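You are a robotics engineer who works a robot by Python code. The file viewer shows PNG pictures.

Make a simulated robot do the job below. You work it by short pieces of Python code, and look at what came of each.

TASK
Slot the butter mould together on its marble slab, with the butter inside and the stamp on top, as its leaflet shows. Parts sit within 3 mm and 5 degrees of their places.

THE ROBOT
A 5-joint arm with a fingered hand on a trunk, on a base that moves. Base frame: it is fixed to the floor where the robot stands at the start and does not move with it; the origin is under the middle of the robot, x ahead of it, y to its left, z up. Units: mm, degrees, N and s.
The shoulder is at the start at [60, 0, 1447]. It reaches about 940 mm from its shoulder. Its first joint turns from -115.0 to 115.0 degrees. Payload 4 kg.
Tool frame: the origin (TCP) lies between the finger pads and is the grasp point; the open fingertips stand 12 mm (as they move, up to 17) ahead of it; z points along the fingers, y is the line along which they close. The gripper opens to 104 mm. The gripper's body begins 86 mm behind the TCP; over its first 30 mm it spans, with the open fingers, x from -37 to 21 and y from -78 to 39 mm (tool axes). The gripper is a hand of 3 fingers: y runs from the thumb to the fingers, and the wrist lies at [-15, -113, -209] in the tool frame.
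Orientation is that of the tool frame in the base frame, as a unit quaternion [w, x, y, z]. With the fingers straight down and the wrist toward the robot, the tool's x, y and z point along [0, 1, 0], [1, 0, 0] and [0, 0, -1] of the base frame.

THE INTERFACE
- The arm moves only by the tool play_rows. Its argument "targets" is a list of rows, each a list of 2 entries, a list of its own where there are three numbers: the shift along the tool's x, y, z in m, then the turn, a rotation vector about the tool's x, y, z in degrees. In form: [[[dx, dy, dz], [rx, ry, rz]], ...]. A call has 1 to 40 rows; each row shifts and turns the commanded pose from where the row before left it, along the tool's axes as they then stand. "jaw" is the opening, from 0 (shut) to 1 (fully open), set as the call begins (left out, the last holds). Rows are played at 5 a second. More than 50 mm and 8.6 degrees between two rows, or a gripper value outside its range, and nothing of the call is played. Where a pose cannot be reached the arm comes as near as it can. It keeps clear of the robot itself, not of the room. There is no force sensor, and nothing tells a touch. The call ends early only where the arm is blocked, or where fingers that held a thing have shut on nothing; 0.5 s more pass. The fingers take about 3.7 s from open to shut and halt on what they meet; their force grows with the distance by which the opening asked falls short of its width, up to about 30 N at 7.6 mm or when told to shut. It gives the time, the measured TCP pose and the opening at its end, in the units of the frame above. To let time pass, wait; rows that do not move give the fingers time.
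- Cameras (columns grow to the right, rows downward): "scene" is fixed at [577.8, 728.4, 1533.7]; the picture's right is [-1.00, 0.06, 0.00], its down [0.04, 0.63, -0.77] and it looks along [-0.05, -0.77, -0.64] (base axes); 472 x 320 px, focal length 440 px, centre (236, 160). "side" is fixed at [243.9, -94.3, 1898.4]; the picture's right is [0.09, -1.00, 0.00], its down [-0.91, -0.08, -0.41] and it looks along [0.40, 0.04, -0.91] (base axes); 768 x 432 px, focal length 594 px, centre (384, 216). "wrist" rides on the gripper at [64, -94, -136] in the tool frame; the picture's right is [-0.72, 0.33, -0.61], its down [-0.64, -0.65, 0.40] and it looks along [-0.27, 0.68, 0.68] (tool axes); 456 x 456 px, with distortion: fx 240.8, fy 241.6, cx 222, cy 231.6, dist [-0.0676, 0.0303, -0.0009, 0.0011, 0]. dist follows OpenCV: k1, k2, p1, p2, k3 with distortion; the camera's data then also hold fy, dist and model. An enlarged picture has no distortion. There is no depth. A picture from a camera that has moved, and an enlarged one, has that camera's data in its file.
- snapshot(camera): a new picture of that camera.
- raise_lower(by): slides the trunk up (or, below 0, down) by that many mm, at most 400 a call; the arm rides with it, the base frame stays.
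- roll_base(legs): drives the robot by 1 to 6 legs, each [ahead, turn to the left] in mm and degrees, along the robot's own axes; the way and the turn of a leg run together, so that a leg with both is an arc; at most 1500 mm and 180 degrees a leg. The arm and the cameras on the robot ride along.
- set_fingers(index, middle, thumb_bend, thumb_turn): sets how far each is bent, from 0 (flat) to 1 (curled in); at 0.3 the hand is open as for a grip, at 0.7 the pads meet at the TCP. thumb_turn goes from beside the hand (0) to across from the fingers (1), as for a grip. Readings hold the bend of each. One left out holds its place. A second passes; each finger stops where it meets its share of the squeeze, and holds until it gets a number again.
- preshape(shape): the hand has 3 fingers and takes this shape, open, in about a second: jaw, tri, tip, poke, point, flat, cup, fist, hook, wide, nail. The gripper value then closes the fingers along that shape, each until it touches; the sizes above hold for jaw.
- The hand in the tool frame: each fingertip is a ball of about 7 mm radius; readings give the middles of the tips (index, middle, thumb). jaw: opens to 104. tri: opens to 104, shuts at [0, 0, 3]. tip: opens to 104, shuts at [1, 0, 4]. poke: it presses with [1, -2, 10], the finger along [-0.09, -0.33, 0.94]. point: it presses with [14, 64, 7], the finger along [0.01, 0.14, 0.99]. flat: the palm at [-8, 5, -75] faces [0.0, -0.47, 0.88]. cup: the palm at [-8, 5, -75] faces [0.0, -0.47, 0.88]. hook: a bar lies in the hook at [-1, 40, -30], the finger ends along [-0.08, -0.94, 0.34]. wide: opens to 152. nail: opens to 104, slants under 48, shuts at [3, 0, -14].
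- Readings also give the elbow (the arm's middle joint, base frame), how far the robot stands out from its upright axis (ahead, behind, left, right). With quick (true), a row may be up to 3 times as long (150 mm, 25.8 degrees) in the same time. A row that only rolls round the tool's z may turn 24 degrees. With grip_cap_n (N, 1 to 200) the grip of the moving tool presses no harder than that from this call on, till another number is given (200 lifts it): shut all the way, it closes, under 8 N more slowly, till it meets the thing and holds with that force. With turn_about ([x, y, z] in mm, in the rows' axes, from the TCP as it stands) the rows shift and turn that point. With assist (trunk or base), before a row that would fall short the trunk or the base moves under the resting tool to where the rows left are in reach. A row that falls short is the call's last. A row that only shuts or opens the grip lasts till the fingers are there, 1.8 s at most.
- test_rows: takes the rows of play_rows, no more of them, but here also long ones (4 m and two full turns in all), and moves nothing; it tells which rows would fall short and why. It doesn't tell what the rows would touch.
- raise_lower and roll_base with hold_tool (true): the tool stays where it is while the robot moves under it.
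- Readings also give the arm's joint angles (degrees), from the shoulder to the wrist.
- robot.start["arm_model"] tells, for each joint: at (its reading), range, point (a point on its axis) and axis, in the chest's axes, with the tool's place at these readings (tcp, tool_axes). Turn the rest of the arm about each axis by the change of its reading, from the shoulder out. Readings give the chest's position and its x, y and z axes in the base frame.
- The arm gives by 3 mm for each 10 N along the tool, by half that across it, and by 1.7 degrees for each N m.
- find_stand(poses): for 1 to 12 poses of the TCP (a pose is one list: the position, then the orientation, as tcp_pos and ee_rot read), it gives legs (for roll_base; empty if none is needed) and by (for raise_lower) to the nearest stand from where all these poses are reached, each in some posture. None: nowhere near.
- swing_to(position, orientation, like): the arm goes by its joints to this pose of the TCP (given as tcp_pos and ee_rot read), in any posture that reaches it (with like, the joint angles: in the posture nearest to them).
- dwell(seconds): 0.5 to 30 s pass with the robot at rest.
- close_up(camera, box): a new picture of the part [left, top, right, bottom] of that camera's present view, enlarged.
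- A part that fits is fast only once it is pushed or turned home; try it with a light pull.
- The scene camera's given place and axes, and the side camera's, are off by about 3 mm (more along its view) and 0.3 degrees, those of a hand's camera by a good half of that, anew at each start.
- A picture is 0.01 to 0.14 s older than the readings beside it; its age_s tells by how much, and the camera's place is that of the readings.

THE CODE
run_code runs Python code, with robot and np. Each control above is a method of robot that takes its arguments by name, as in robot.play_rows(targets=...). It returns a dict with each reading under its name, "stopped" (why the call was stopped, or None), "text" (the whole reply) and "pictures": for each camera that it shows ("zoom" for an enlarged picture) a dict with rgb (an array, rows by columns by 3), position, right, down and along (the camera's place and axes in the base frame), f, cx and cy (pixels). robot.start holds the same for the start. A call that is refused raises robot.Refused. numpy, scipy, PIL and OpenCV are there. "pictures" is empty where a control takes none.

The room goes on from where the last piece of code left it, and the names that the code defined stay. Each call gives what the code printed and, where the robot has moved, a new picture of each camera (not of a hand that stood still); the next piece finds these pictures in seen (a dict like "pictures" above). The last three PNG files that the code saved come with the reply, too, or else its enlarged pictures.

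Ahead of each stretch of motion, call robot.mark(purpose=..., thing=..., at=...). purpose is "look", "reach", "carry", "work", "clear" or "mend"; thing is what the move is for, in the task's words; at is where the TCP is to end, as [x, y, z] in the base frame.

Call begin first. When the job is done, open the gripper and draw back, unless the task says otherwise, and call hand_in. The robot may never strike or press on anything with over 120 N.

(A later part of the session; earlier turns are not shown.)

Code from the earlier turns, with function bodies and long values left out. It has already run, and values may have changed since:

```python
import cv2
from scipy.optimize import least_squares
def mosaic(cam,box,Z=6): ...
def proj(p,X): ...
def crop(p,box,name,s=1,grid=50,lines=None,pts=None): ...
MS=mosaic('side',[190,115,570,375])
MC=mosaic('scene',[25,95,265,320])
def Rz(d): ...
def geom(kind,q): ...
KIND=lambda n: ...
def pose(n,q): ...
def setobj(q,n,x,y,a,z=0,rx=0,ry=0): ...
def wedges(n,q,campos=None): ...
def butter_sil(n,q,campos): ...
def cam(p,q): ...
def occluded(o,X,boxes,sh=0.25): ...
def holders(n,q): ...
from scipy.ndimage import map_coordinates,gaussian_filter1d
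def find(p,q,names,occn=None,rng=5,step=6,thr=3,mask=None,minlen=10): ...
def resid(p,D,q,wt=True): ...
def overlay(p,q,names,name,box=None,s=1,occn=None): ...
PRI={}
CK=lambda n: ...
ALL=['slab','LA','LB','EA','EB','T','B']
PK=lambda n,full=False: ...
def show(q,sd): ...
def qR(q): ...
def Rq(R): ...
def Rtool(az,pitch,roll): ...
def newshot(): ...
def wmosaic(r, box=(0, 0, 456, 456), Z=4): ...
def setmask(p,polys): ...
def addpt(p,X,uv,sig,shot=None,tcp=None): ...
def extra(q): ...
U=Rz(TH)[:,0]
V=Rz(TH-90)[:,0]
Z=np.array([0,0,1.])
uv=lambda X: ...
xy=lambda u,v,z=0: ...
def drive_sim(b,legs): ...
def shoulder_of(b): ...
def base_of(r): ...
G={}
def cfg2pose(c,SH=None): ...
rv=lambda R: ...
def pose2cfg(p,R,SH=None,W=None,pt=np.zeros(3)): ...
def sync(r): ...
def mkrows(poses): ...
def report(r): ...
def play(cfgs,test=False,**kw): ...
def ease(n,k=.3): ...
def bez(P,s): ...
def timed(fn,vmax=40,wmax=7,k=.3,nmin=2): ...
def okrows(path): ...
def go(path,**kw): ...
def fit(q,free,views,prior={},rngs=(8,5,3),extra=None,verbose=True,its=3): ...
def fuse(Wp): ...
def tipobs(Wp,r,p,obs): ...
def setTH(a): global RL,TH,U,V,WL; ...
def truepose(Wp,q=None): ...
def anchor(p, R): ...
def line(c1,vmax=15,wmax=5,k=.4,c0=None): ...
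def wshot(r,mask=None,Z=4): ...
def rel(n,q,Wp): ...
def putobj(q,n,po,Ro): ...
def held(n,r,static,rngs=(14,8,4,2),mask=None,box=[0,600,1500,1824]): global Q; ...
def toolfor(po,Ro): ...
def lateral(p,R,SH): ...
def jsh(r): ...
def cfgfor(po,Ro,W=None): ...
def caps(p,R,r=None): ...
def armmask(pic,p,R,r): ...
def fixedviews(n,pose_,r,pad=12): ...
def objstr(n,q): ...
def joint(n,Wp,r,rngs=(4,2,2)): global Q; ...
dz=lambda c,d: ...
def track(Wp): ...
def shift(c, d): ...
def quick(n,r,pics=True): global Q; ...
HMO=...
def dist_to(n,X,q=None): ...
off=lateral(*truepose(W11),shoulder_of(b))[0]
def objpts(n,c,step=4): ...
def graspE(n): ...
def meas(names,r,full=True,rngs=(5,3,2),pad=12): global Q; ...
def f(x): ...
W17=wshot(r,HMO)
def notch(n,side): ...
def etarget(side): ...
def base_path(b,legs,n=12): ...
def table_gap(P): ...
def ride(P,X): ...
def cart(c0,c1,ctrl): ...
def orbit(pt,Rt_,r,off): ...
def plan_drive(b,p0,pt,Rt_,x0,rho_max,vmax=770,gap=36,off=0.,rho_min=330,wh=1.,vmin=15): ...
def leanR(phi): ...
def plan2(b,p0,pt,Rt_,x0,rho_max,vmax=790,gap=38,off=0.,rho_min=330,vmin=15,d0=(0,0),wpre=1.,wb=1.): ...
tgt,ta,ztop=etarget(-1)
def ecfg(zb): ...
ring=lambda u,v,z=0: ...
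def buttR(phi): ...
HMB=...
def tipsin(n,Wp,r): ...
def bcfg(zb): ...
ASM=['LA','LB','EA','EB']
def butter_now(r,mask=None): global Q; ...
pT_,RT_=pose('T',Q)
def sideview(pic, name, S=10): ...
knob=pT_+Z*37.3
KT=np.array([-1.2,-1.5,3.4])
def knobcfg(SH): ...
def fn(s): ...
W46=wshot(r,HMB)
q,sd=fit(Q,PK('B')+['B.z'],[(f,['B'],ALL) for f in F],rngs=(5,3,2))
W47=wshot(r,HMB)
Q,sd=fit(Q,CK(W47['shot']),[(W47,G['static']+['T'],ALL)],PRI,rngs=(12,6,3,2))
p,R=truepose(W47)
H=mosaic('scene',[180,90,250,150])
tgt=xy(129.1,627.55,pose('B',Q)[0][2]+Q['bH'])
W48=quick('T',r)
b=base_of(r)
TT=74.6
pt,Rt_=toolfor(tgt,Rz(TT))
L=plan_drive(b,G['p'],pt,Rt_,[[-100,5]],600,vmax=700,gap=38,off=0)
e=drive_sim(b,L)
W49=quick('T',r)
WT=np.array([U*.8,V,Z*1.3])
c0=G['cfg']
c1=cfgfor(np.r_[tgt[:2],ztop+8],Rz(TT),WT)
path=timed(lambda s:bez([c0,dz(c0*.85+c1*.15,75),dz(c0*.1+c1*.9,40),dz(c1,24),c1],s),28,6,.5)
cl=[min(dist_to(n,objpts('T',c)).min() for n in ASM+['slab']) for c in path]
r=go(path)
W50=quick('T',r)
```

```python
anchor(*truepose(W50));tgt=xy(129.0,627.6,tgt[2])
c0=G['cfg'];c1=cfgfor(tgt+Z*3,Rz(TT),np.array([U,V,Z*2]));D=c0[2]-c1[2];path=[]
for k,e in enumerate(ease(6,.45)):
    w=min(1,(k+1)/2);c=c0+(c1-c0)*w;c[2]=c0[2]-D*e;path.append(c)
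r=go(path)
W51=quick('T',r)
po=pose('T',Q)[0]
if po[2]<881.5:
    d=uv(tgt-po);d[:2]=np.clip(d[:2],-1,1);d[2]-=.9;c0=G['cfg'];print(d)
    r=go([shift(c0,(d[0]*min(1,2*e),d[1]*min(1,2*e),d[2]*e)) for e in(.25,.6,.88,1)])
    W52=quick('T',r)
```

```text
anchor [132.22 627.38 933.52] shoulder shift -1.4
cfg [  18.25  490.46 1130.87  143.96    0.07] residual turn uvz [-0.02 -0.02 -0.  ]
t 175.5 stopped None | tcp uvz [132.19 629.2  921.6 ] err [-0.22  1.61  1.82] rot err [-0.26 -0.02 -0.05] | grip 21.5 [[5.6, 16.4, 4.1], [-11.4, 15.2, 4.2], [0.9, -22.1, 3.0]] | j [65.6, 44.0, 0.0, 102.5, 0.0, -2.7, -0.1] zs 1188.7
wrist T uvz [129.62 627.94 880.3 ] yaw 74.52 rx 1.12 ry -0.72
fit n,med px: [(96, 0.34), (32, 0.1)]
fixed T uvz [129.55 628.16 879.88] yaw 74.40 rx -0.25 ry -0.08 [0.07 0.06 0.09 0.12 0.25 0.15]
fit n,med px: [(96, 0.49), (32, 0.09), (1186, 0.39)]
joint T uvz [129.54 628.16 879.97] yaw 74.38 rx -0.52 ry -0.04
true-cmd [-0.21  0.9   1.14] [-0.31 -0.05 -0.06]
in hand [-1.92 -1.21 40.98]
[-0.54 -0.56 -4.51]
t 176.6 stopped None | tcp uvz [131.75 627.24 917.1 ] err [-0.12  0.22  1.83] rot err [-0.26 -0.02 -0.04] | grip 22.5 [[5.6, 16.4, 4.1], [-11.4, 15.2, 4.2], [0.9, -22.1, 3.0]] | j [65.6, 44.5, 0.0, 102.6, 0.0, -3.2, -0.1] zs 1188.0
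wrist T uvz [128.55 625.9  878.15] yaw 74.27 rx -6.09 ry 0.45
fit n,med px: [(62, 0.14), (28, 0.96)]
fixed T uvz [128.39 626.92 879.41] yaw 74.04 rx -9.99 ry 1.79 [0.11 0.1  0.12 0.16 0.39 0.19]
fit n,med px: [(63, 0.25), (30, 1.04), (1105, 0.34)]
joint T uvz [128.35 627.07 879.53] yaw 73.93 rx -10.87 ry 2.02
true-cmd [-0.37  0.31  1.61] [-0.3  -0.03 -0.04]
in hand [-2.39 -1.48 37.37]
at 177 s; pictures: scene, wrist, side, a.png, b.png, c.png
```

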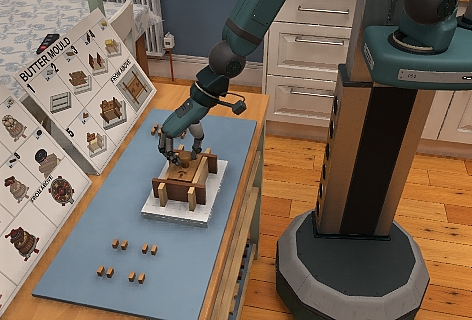

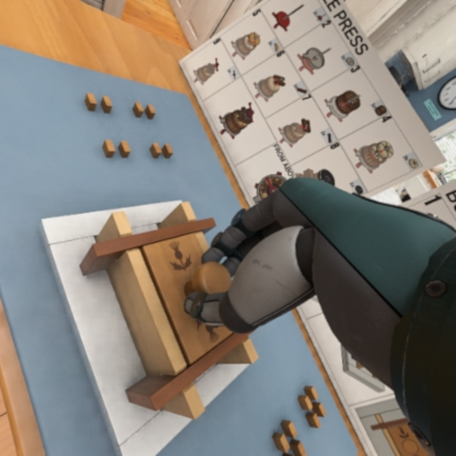

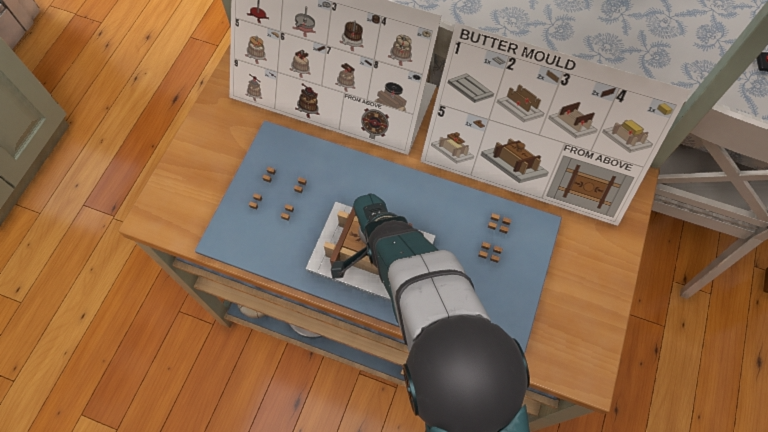

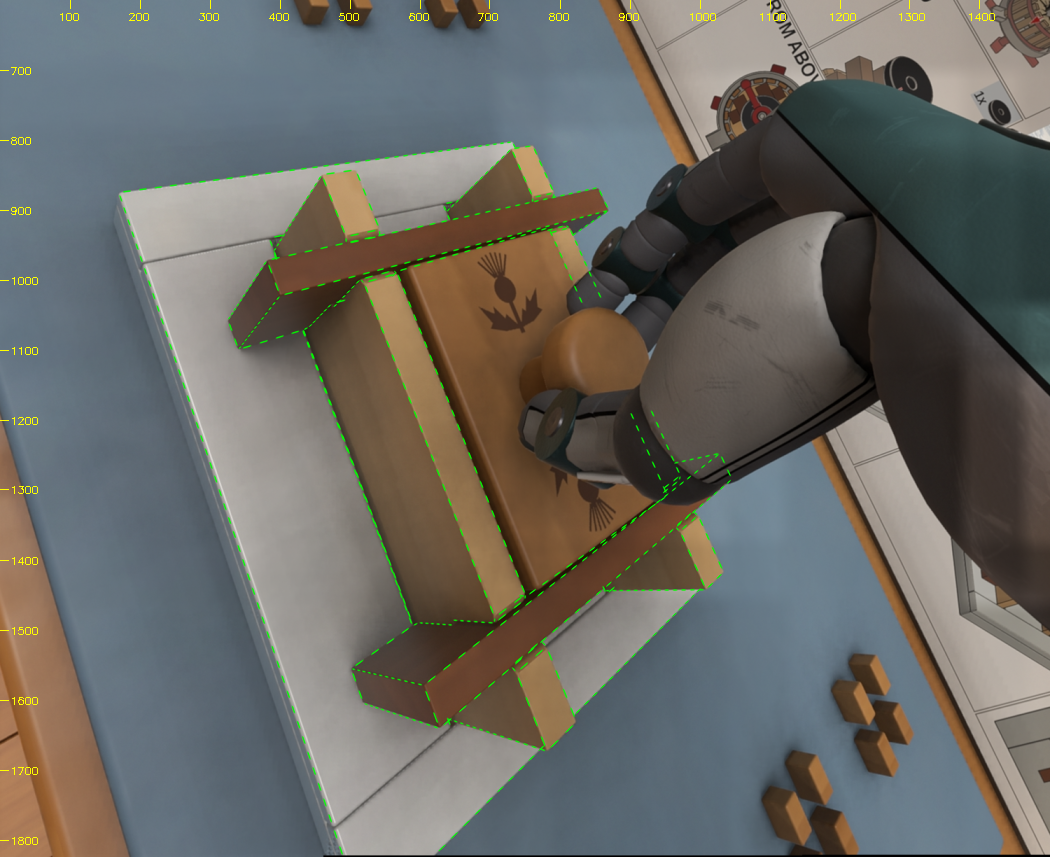

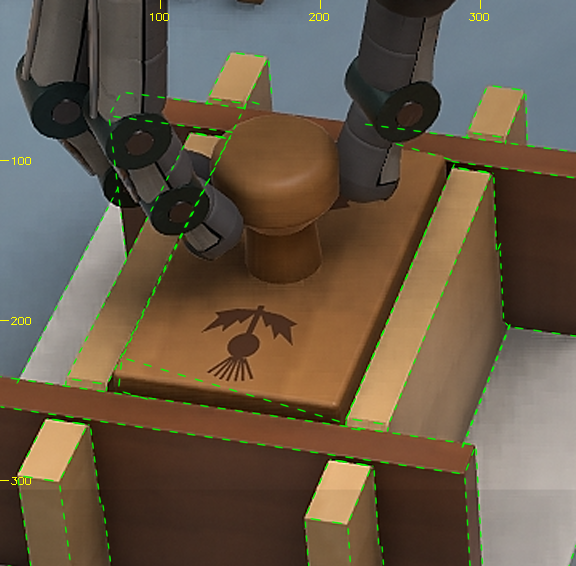

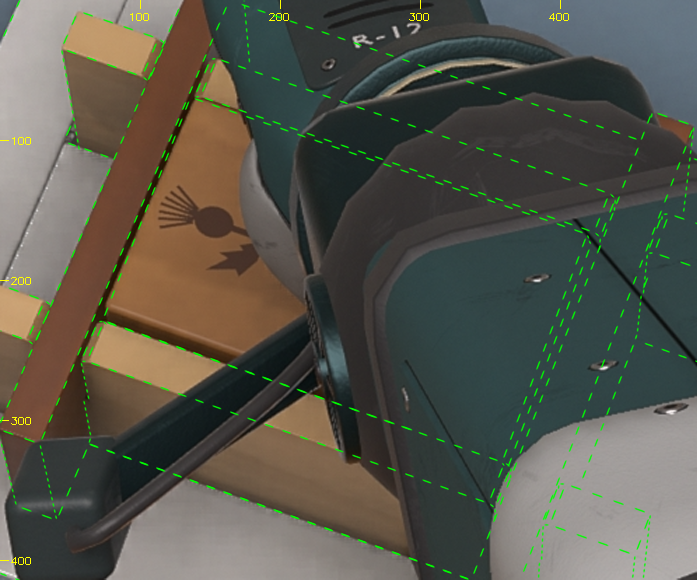

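```python
gx,gy=np.meshgrid(np.r_[np.arange(-42,-14,.4),np.arange(14.4,42.1,.4)],np.arange(-16,16.1,.4))
TP=np.stack([gx.ravel(),gy.ravel(),np.full(gx.size,Q['tH'])],1)
def gray(pic):
    if 'g' not in pic:
        a=np.log(pic['rgb'].astype(np.float32)[...,:2].mean(2)+5);s=pic['f']/np.linalg.norm(pic['position']-pose('slab',Q)[0])*.4
        pic['g']=cv2.GaussianBlur(a,(0,0),s)-cv2.GaussianBlur(a,(0,0),s*6)
    return pic['g']
def samp(pic,X):
    u=proj(cam(pic,Q),X)-.5;return map_coordinates(gray(pic),[u[:,1],u[:,0]],order=1,mode='nearest')
def vis(pic,p,R):
    X=TP@R.T+p;c=cam(pic,Q);ok=~occluded(c['position'],X,[(p,R,np.array([(-18,18,-18,18,24,48),(-12,12,-12,12,11.5,30.)]))])
    if 'mask' in pic:u=proj(c,X).astype(int);ok&=~pic['mask'][u[:,1],u[:,0]]
    return ok
TMP=samp(MS,TP@RT_.T+pT_);V0=vis(MS,pT_,RT_)
def stampfit(pics,keys):
    q=dict(Q);oks=[V0&vis(p,*pose('T',q)) for p in pics];nz=lambda a:(a-a.mean())/a.std()
    def f(x):
        q.update(zip(keys,x0+x-1));p,R=pose('T',q)
        return np.concatenate([nz(samp(pic,TP[ok]@R.T+p))-nz(TMP[ok]) for pic,ok in zip(pics,oks) if ok.sum()>300])
    x0=np.array([q[k] for k in keys]);s=least_squares(f,np.ones(len(keys)),diff_step=.03,loss='soft_l1');e=f(s.x)
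    print(objstr('T',q),'match %.2f'%(1-(e**2).mean()/2),[int(o.sum()) for o in oks]);return q
putobj(Q,'T',tgt,Rz(TT));F=fixedviews(ASM+['T'],truepose(W52),r)
q=stampfit(F+[W52],PK('T')+['T.z']);Q=q;q6=stampfit(F+[W52],PK('T',1))
overlay(W52,Q,['T'],'a.png',[400,800,1150,1600],1.1,ALL);overlay(F[0],Q,['T'],'b.png',[120,40,480,360],2,ALL);overlay(F[1],Q,['T'],'c.png',[100,100,500,450],2,ALL)
```

```text
T uvz [128.47 627.53 877.83] yaw 74.51 rx 0.00 ry 0.00 match 0.98 [4169, 965, 4420]
T uvz [128.54 627.69 877.66] yaw 74.66 rx -0.36 ry -0.33 match 0.98 [4118, 896, 4445]
at 177 s; pictures: a.png, b.png, c.png
```

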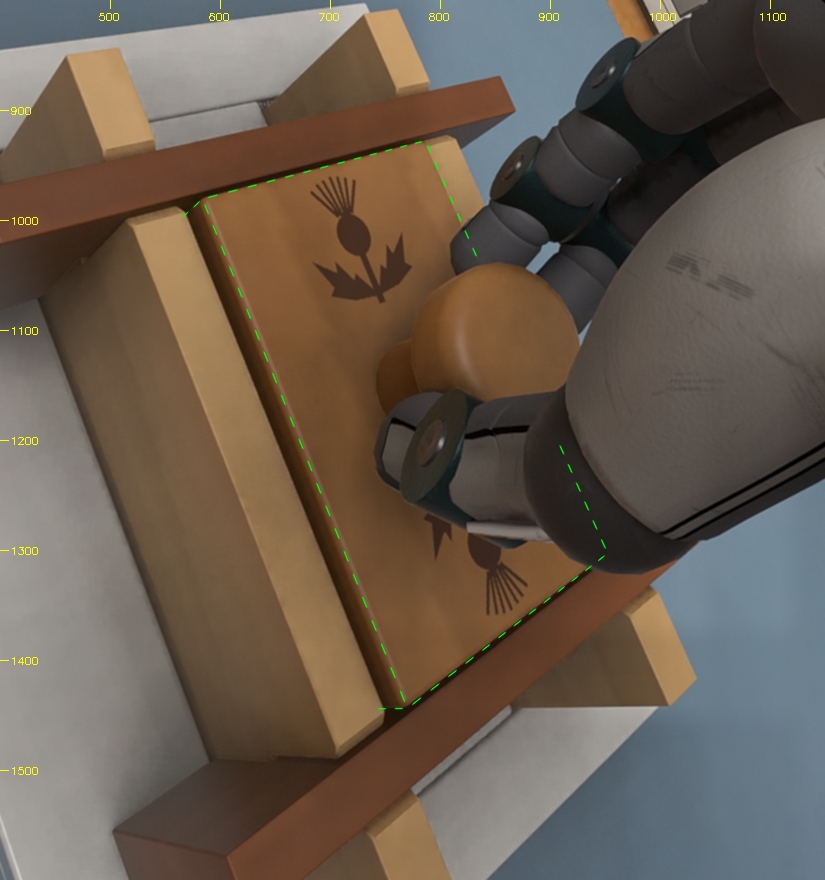

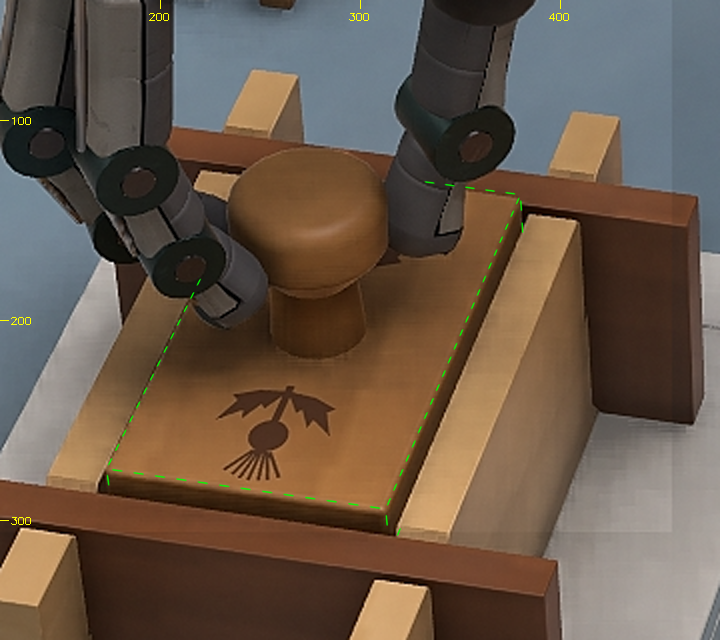

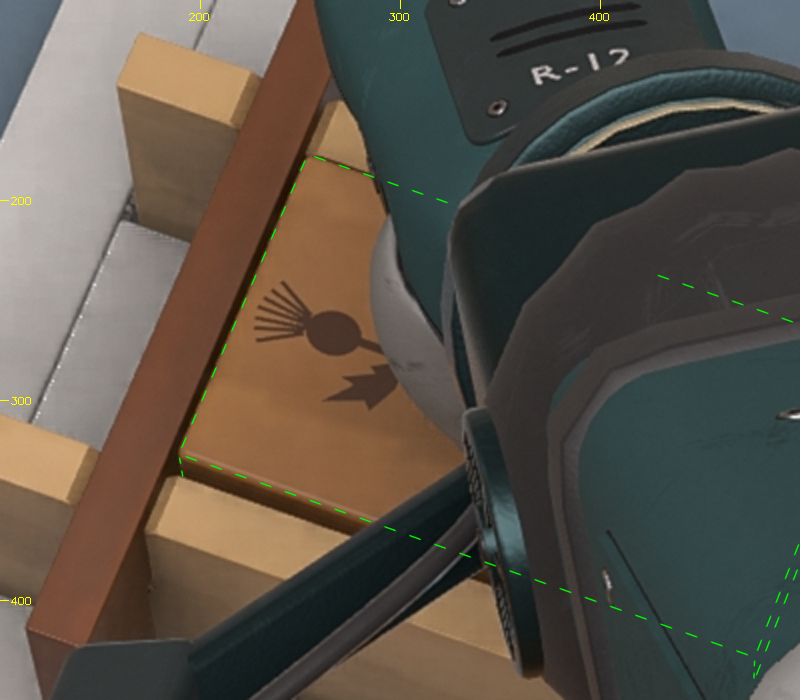

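```python
Qs=dict(Q);putobj(Q,'T',pT_,RT_);qo=stampfit([MS,MC,W17,W47],PK('T')+['T.z']);bias=pose('T',qo)[0]-pT_;print('pattern bias at the start place',uv(bias));Q=Qs
c0=G['cfg'];cend=c0+[-14,-130,125,0,0]
robot.mark(purpose='clear',thing='stamp',at=cfg2pose(cend)[0].tolist());print(uv(cfg2pose(cend)[0]))
r=play([c0],jaw=0.52)
W53=wshot(r,HMB);Q,sd=fit(Q,CK(W53['shot']),[(W53,G['static'],ALL)],PRI,rngs=(10,6,3,2))
F=fixedviews(ASM+['T'],truepose(W53),r);Q=stampfit(F+[W53],PK('T')+['T.z']);q6=stampfit(F+[W53],PK('T',1))
off=uv(pose('T',Q)[0]-pose('slab',Q)[0]);print(off)
if np.hypot(*off[:2])<2.2:
    r=go(timed(lambda s:bez([c0,dz(c0,60),dz(c0,100),cend],s),36,6,.5),jaw=1.0)
    F=meas(ASM+['slab'],r);Q=stampfit(F,PK('T')+['T.z']);q6=stampfit(F,PK('T',1))
    ps_,Rs_=pose('slab',Q)
    nom=dict(LA=(0,-Q['gS']/2),LB=(0,Q['gS']/2),EA=(-Q['lS']/2,0),EB=(Q['lS']/2,0),B=(0,0),T=(0,0))
    for n in nom:
        p,R=pose(n,Q);d=((p-ps_)@Rs_)[:2]-nom[n];print(n,'off %.2f mm'%np.linalg.norm(d),d,'z %.1f'%p[2],'yaw %.2f'%((Q[n+'.a']-Q['slab.a']+45)%90-45),'tilt %.2f'%np.hypot(Q[n+'.rx'],Q[n+'.ry']))
    crop(F[0],[0,0,800,800],'b.png',1.3,0);crop(F[1],[0,0,1000,900],'c.png',1.1,0)
```

```text
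Traceback (most recent call last):
  File "code78", line 2, in <module>
    Qs=dict(Q);putobj(Q,'T',pT_,RT_);qo=stampfit([MS,MC,W17,W47],PK('T')+['T.z']);bias=pose('T',qo)[0]-pT_;print('pattern bias at the start place',uv(bias));Q=Qs
                                        ~~~~~~~~^^^^^^^^^^^^^^^^^^^^^^^^^^^^^^^^^
  File "code77", line 17, in stampfit
    q=dict(Q);oks=[V0&vis(p,*pose('T',q)) for p in pics];nz=lambda a:(a-a.mean())/a.std()
                      ~~~^^^^^^^^^^^^^^^^
  File "code77", line 13, in vis
    if 'mask' in pic:u=proj(c,X).astype(int);ok&=~pic['mask'][u[:,1],u[:,0]]
                                                  ~~~~~~~~~~~^^^^^^^^^^^^^^^
IndexError: index 1825 is out of bounds for axis 0 with size 1824
at 177 s; pictures: none, as the robot has not moved
```

```python
qo=stampfit([MS,MC,W47],PK('T')+['T.z']);bias=pose('T',qo)[0]-pT_;print('pattern bias at the start place',uv(bias));Q=dict(Qs)
c0=G['cfg'];cend=c0+[-14,-130,125,0,0]
robot.mark(purpose='clear',thing='stamp',at=cfg2pose(cend)[0].tolist());print(uv(cfg2pose(cend)[0]))
r=play([c0],jaw=0.52)
W53=wshot(r,HMB);Q,sd=fit(Q,CK(W53['shot']),[(W53,G['static'],ALL)],PRI,rngs=(10,6,3,2))
F=fixedviews(ASM+['T'],truepose(W53),r);Q=stampfit(F+[W53],PK('T')+['T.z']);q6=stampfit(F+[W53],PK('T',1))
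off=uv(pose('T',Q)[0]-pose('slab',Q)[0]);print(off)
if np.hypot(*off[:2])<2.2:
    r=go(timed(lambda s:bez([c0,dz(c0,60),dz(c0,100),cend],s),36,6,.5),jaw=1.0)
    F=meas(ASM+['slab'],r);Q=stampfit(F,PK('T')+['T.z']);q6=stampfit(F,PK('T',1))
    ps_,Rs_=pose('slab',Q)
    nom=dict(LA=(0,-Q['gS']/2),LB=(0,Q['gS']/2),EA=(-Q['lS']/2,0),EB=(Q['lS']/2,0),B=(0,0),T=(0,0))
    for n in nom:
        p,R=pose(n,Q);d=((p-ps_)@Rs_)[:2]-nom[n];print(n,'off %.2f mm'%np.linalg.norm(d),d,'z %.1f'%p[2],'yaw %.2f'%((Q[n+'.a']-Q['slab.a']+45)%90-45),'tilt %.2f'%np.hypot(Q[n+'.rx'],Q[n+'.ry']))
    crop(F[0],[0,0,800,800],'b.png',1.3,0);crop(F[1],[0,0,1000,900],'c.png',1.1,0)
```

```text
T uvz [-122.42  621.52  811.97] yaw 37.47 rx 0.00 ry 0.00 match 0.97 [9329, 6764, 4119]
pattern bias at the start place [ 0.08 -0.27  0.78]
[ -40.81  573.43 1040.27]
t 177.8 stopped None | tcp uvz [131.49 627.42 915.2 ] err [-0.38  0.4  -0.07] rot err [-0.26 -0.02 -0.04] | grip 52.3 [[6.1, 33.4, 4.1], [-10.6, 33.9, 3.1], [-0.4, -34.9, 3.1]] | j [65.6, 44.6, 0.0, 102.5, 0.0, -3.3, -0.1] zs 1187.9
fit n,med px: [(993, 0.31)]
T uvz [128.45 627.79 877.87] yaw 74.68 rx 0.00 ry 0.00 match 0.98 [4349, 873, 4103]
T uvz [128.57 627.97 877.61] yaw 74.85 rx -0.48 ry -0.51 match 0.98 [4353, 859, 4094]
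[-1.27  0.59 66.68]
t 180.4 stopped None | tcp uvz [ -40.28  573.64 1039.7 ] err [ 0.52  0.21 -0.57] rot err [ 0.01 -0.26  0.2 ] | grip 98.0 [[6.3, 56.9, 3.6], [-11.5, 58.7, 3.2], [0.4, -61.0, 2.7]] | j [79.5, 13.3, 0.0, 129.2, 0.0, 1.6, -0.3] zs 1187.9
fit n,med px: [(783, 0.15), (1036, 0.18)]
LA uvz [128.57 661.28 825.21] yaw 74.54 rx -0.12 ry -0.01 sd [0.12 0.05 0.03 0.07 0.13 0.05]
LB uvz [128.56 594.89 825.32] yaw 74.56 rx -0.69 ry 0.02 sd [0.06 0.04 0.02 0.06 0.06 0.05]
EA uvz [ 74.78 628.04 833.08] yaw 164.61 rx -0.03 ry 0.03 sd [0.05 0.05 0.03 0.07 0.08 0.07]
EB uvz [182.45 628.14 833.17] yaw 164.66 rx -0.01 ry 0.08 sd [0.04 0.05 0.04 0.05 0.07 0.06]
slab uvz [129.72 627.21 811.19] yaw 74.57 rx 0.00 ry 0.00 sd [0.03 0.03 0.02]
T uvz [128.5  627.51 877.96] yaw 74.26 rx 0.00 ry 0.00 match 0.99 [4733, 9211]
T uvz [128.57 627.65 877.82] yaw 74.36 rx -0.50 ry -0.28 match 0.99 [4741, 9159]
LA off 1.28 mm [-1.14 -0.59] z 825.2 yaw -0.03 tilt 0.12
LB off 1.66 mm [-1.18 -1.17] z 825.3 yaw -0.01 tilt 0.69
EA off 1.68 mm [-1.45 -0.85] z 833.1 yaw 0.05 tilt 0.04
EB off 1.19 mm [-0.77 -0.91] z 833.2 yaw 0.09 tilt 0.08
B off 1.19 mm [-0.97 -0.68] z 833.1 yaw 0.03 tilt 0.00
T off 1.26 mm [-1.22 -0.3 ] z 878.0 yaw -0.30 tilt 0.00
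at 180 s; pictures: scene, wrist, side, b.png, c.png
```

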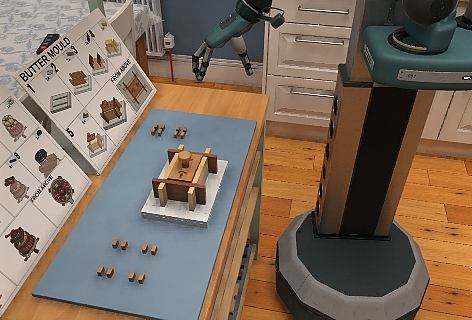

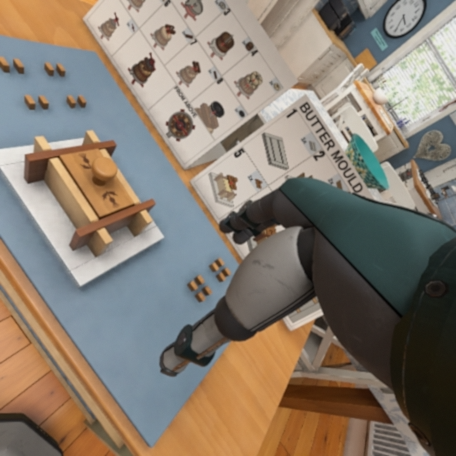

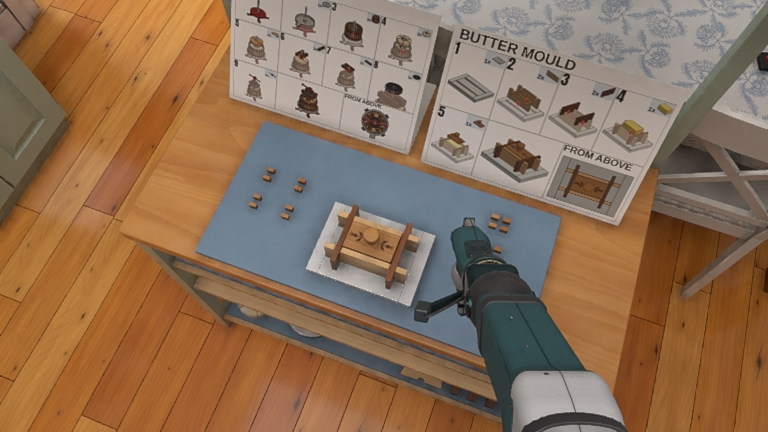

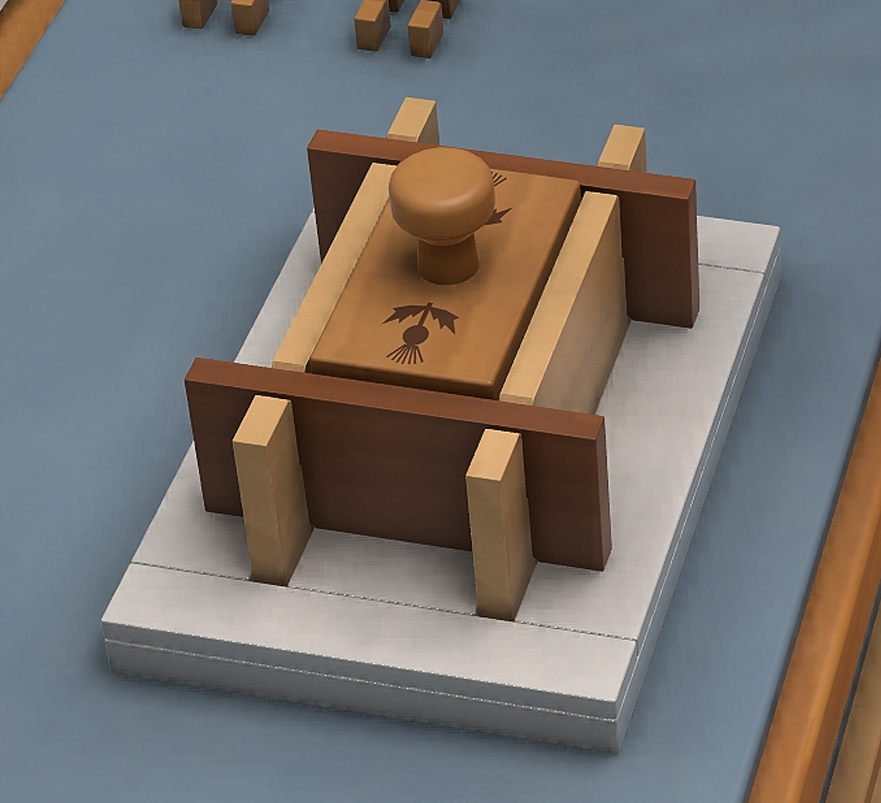

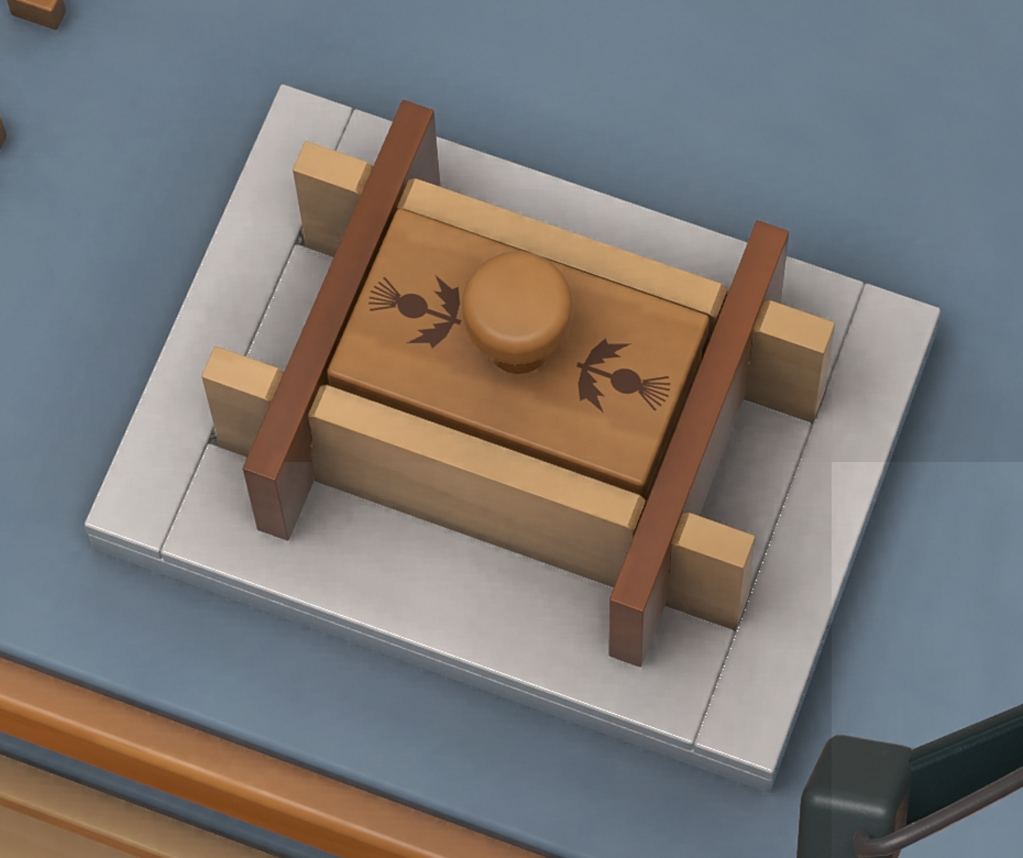

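Request:
hand_in()

```text
Handed in.
```

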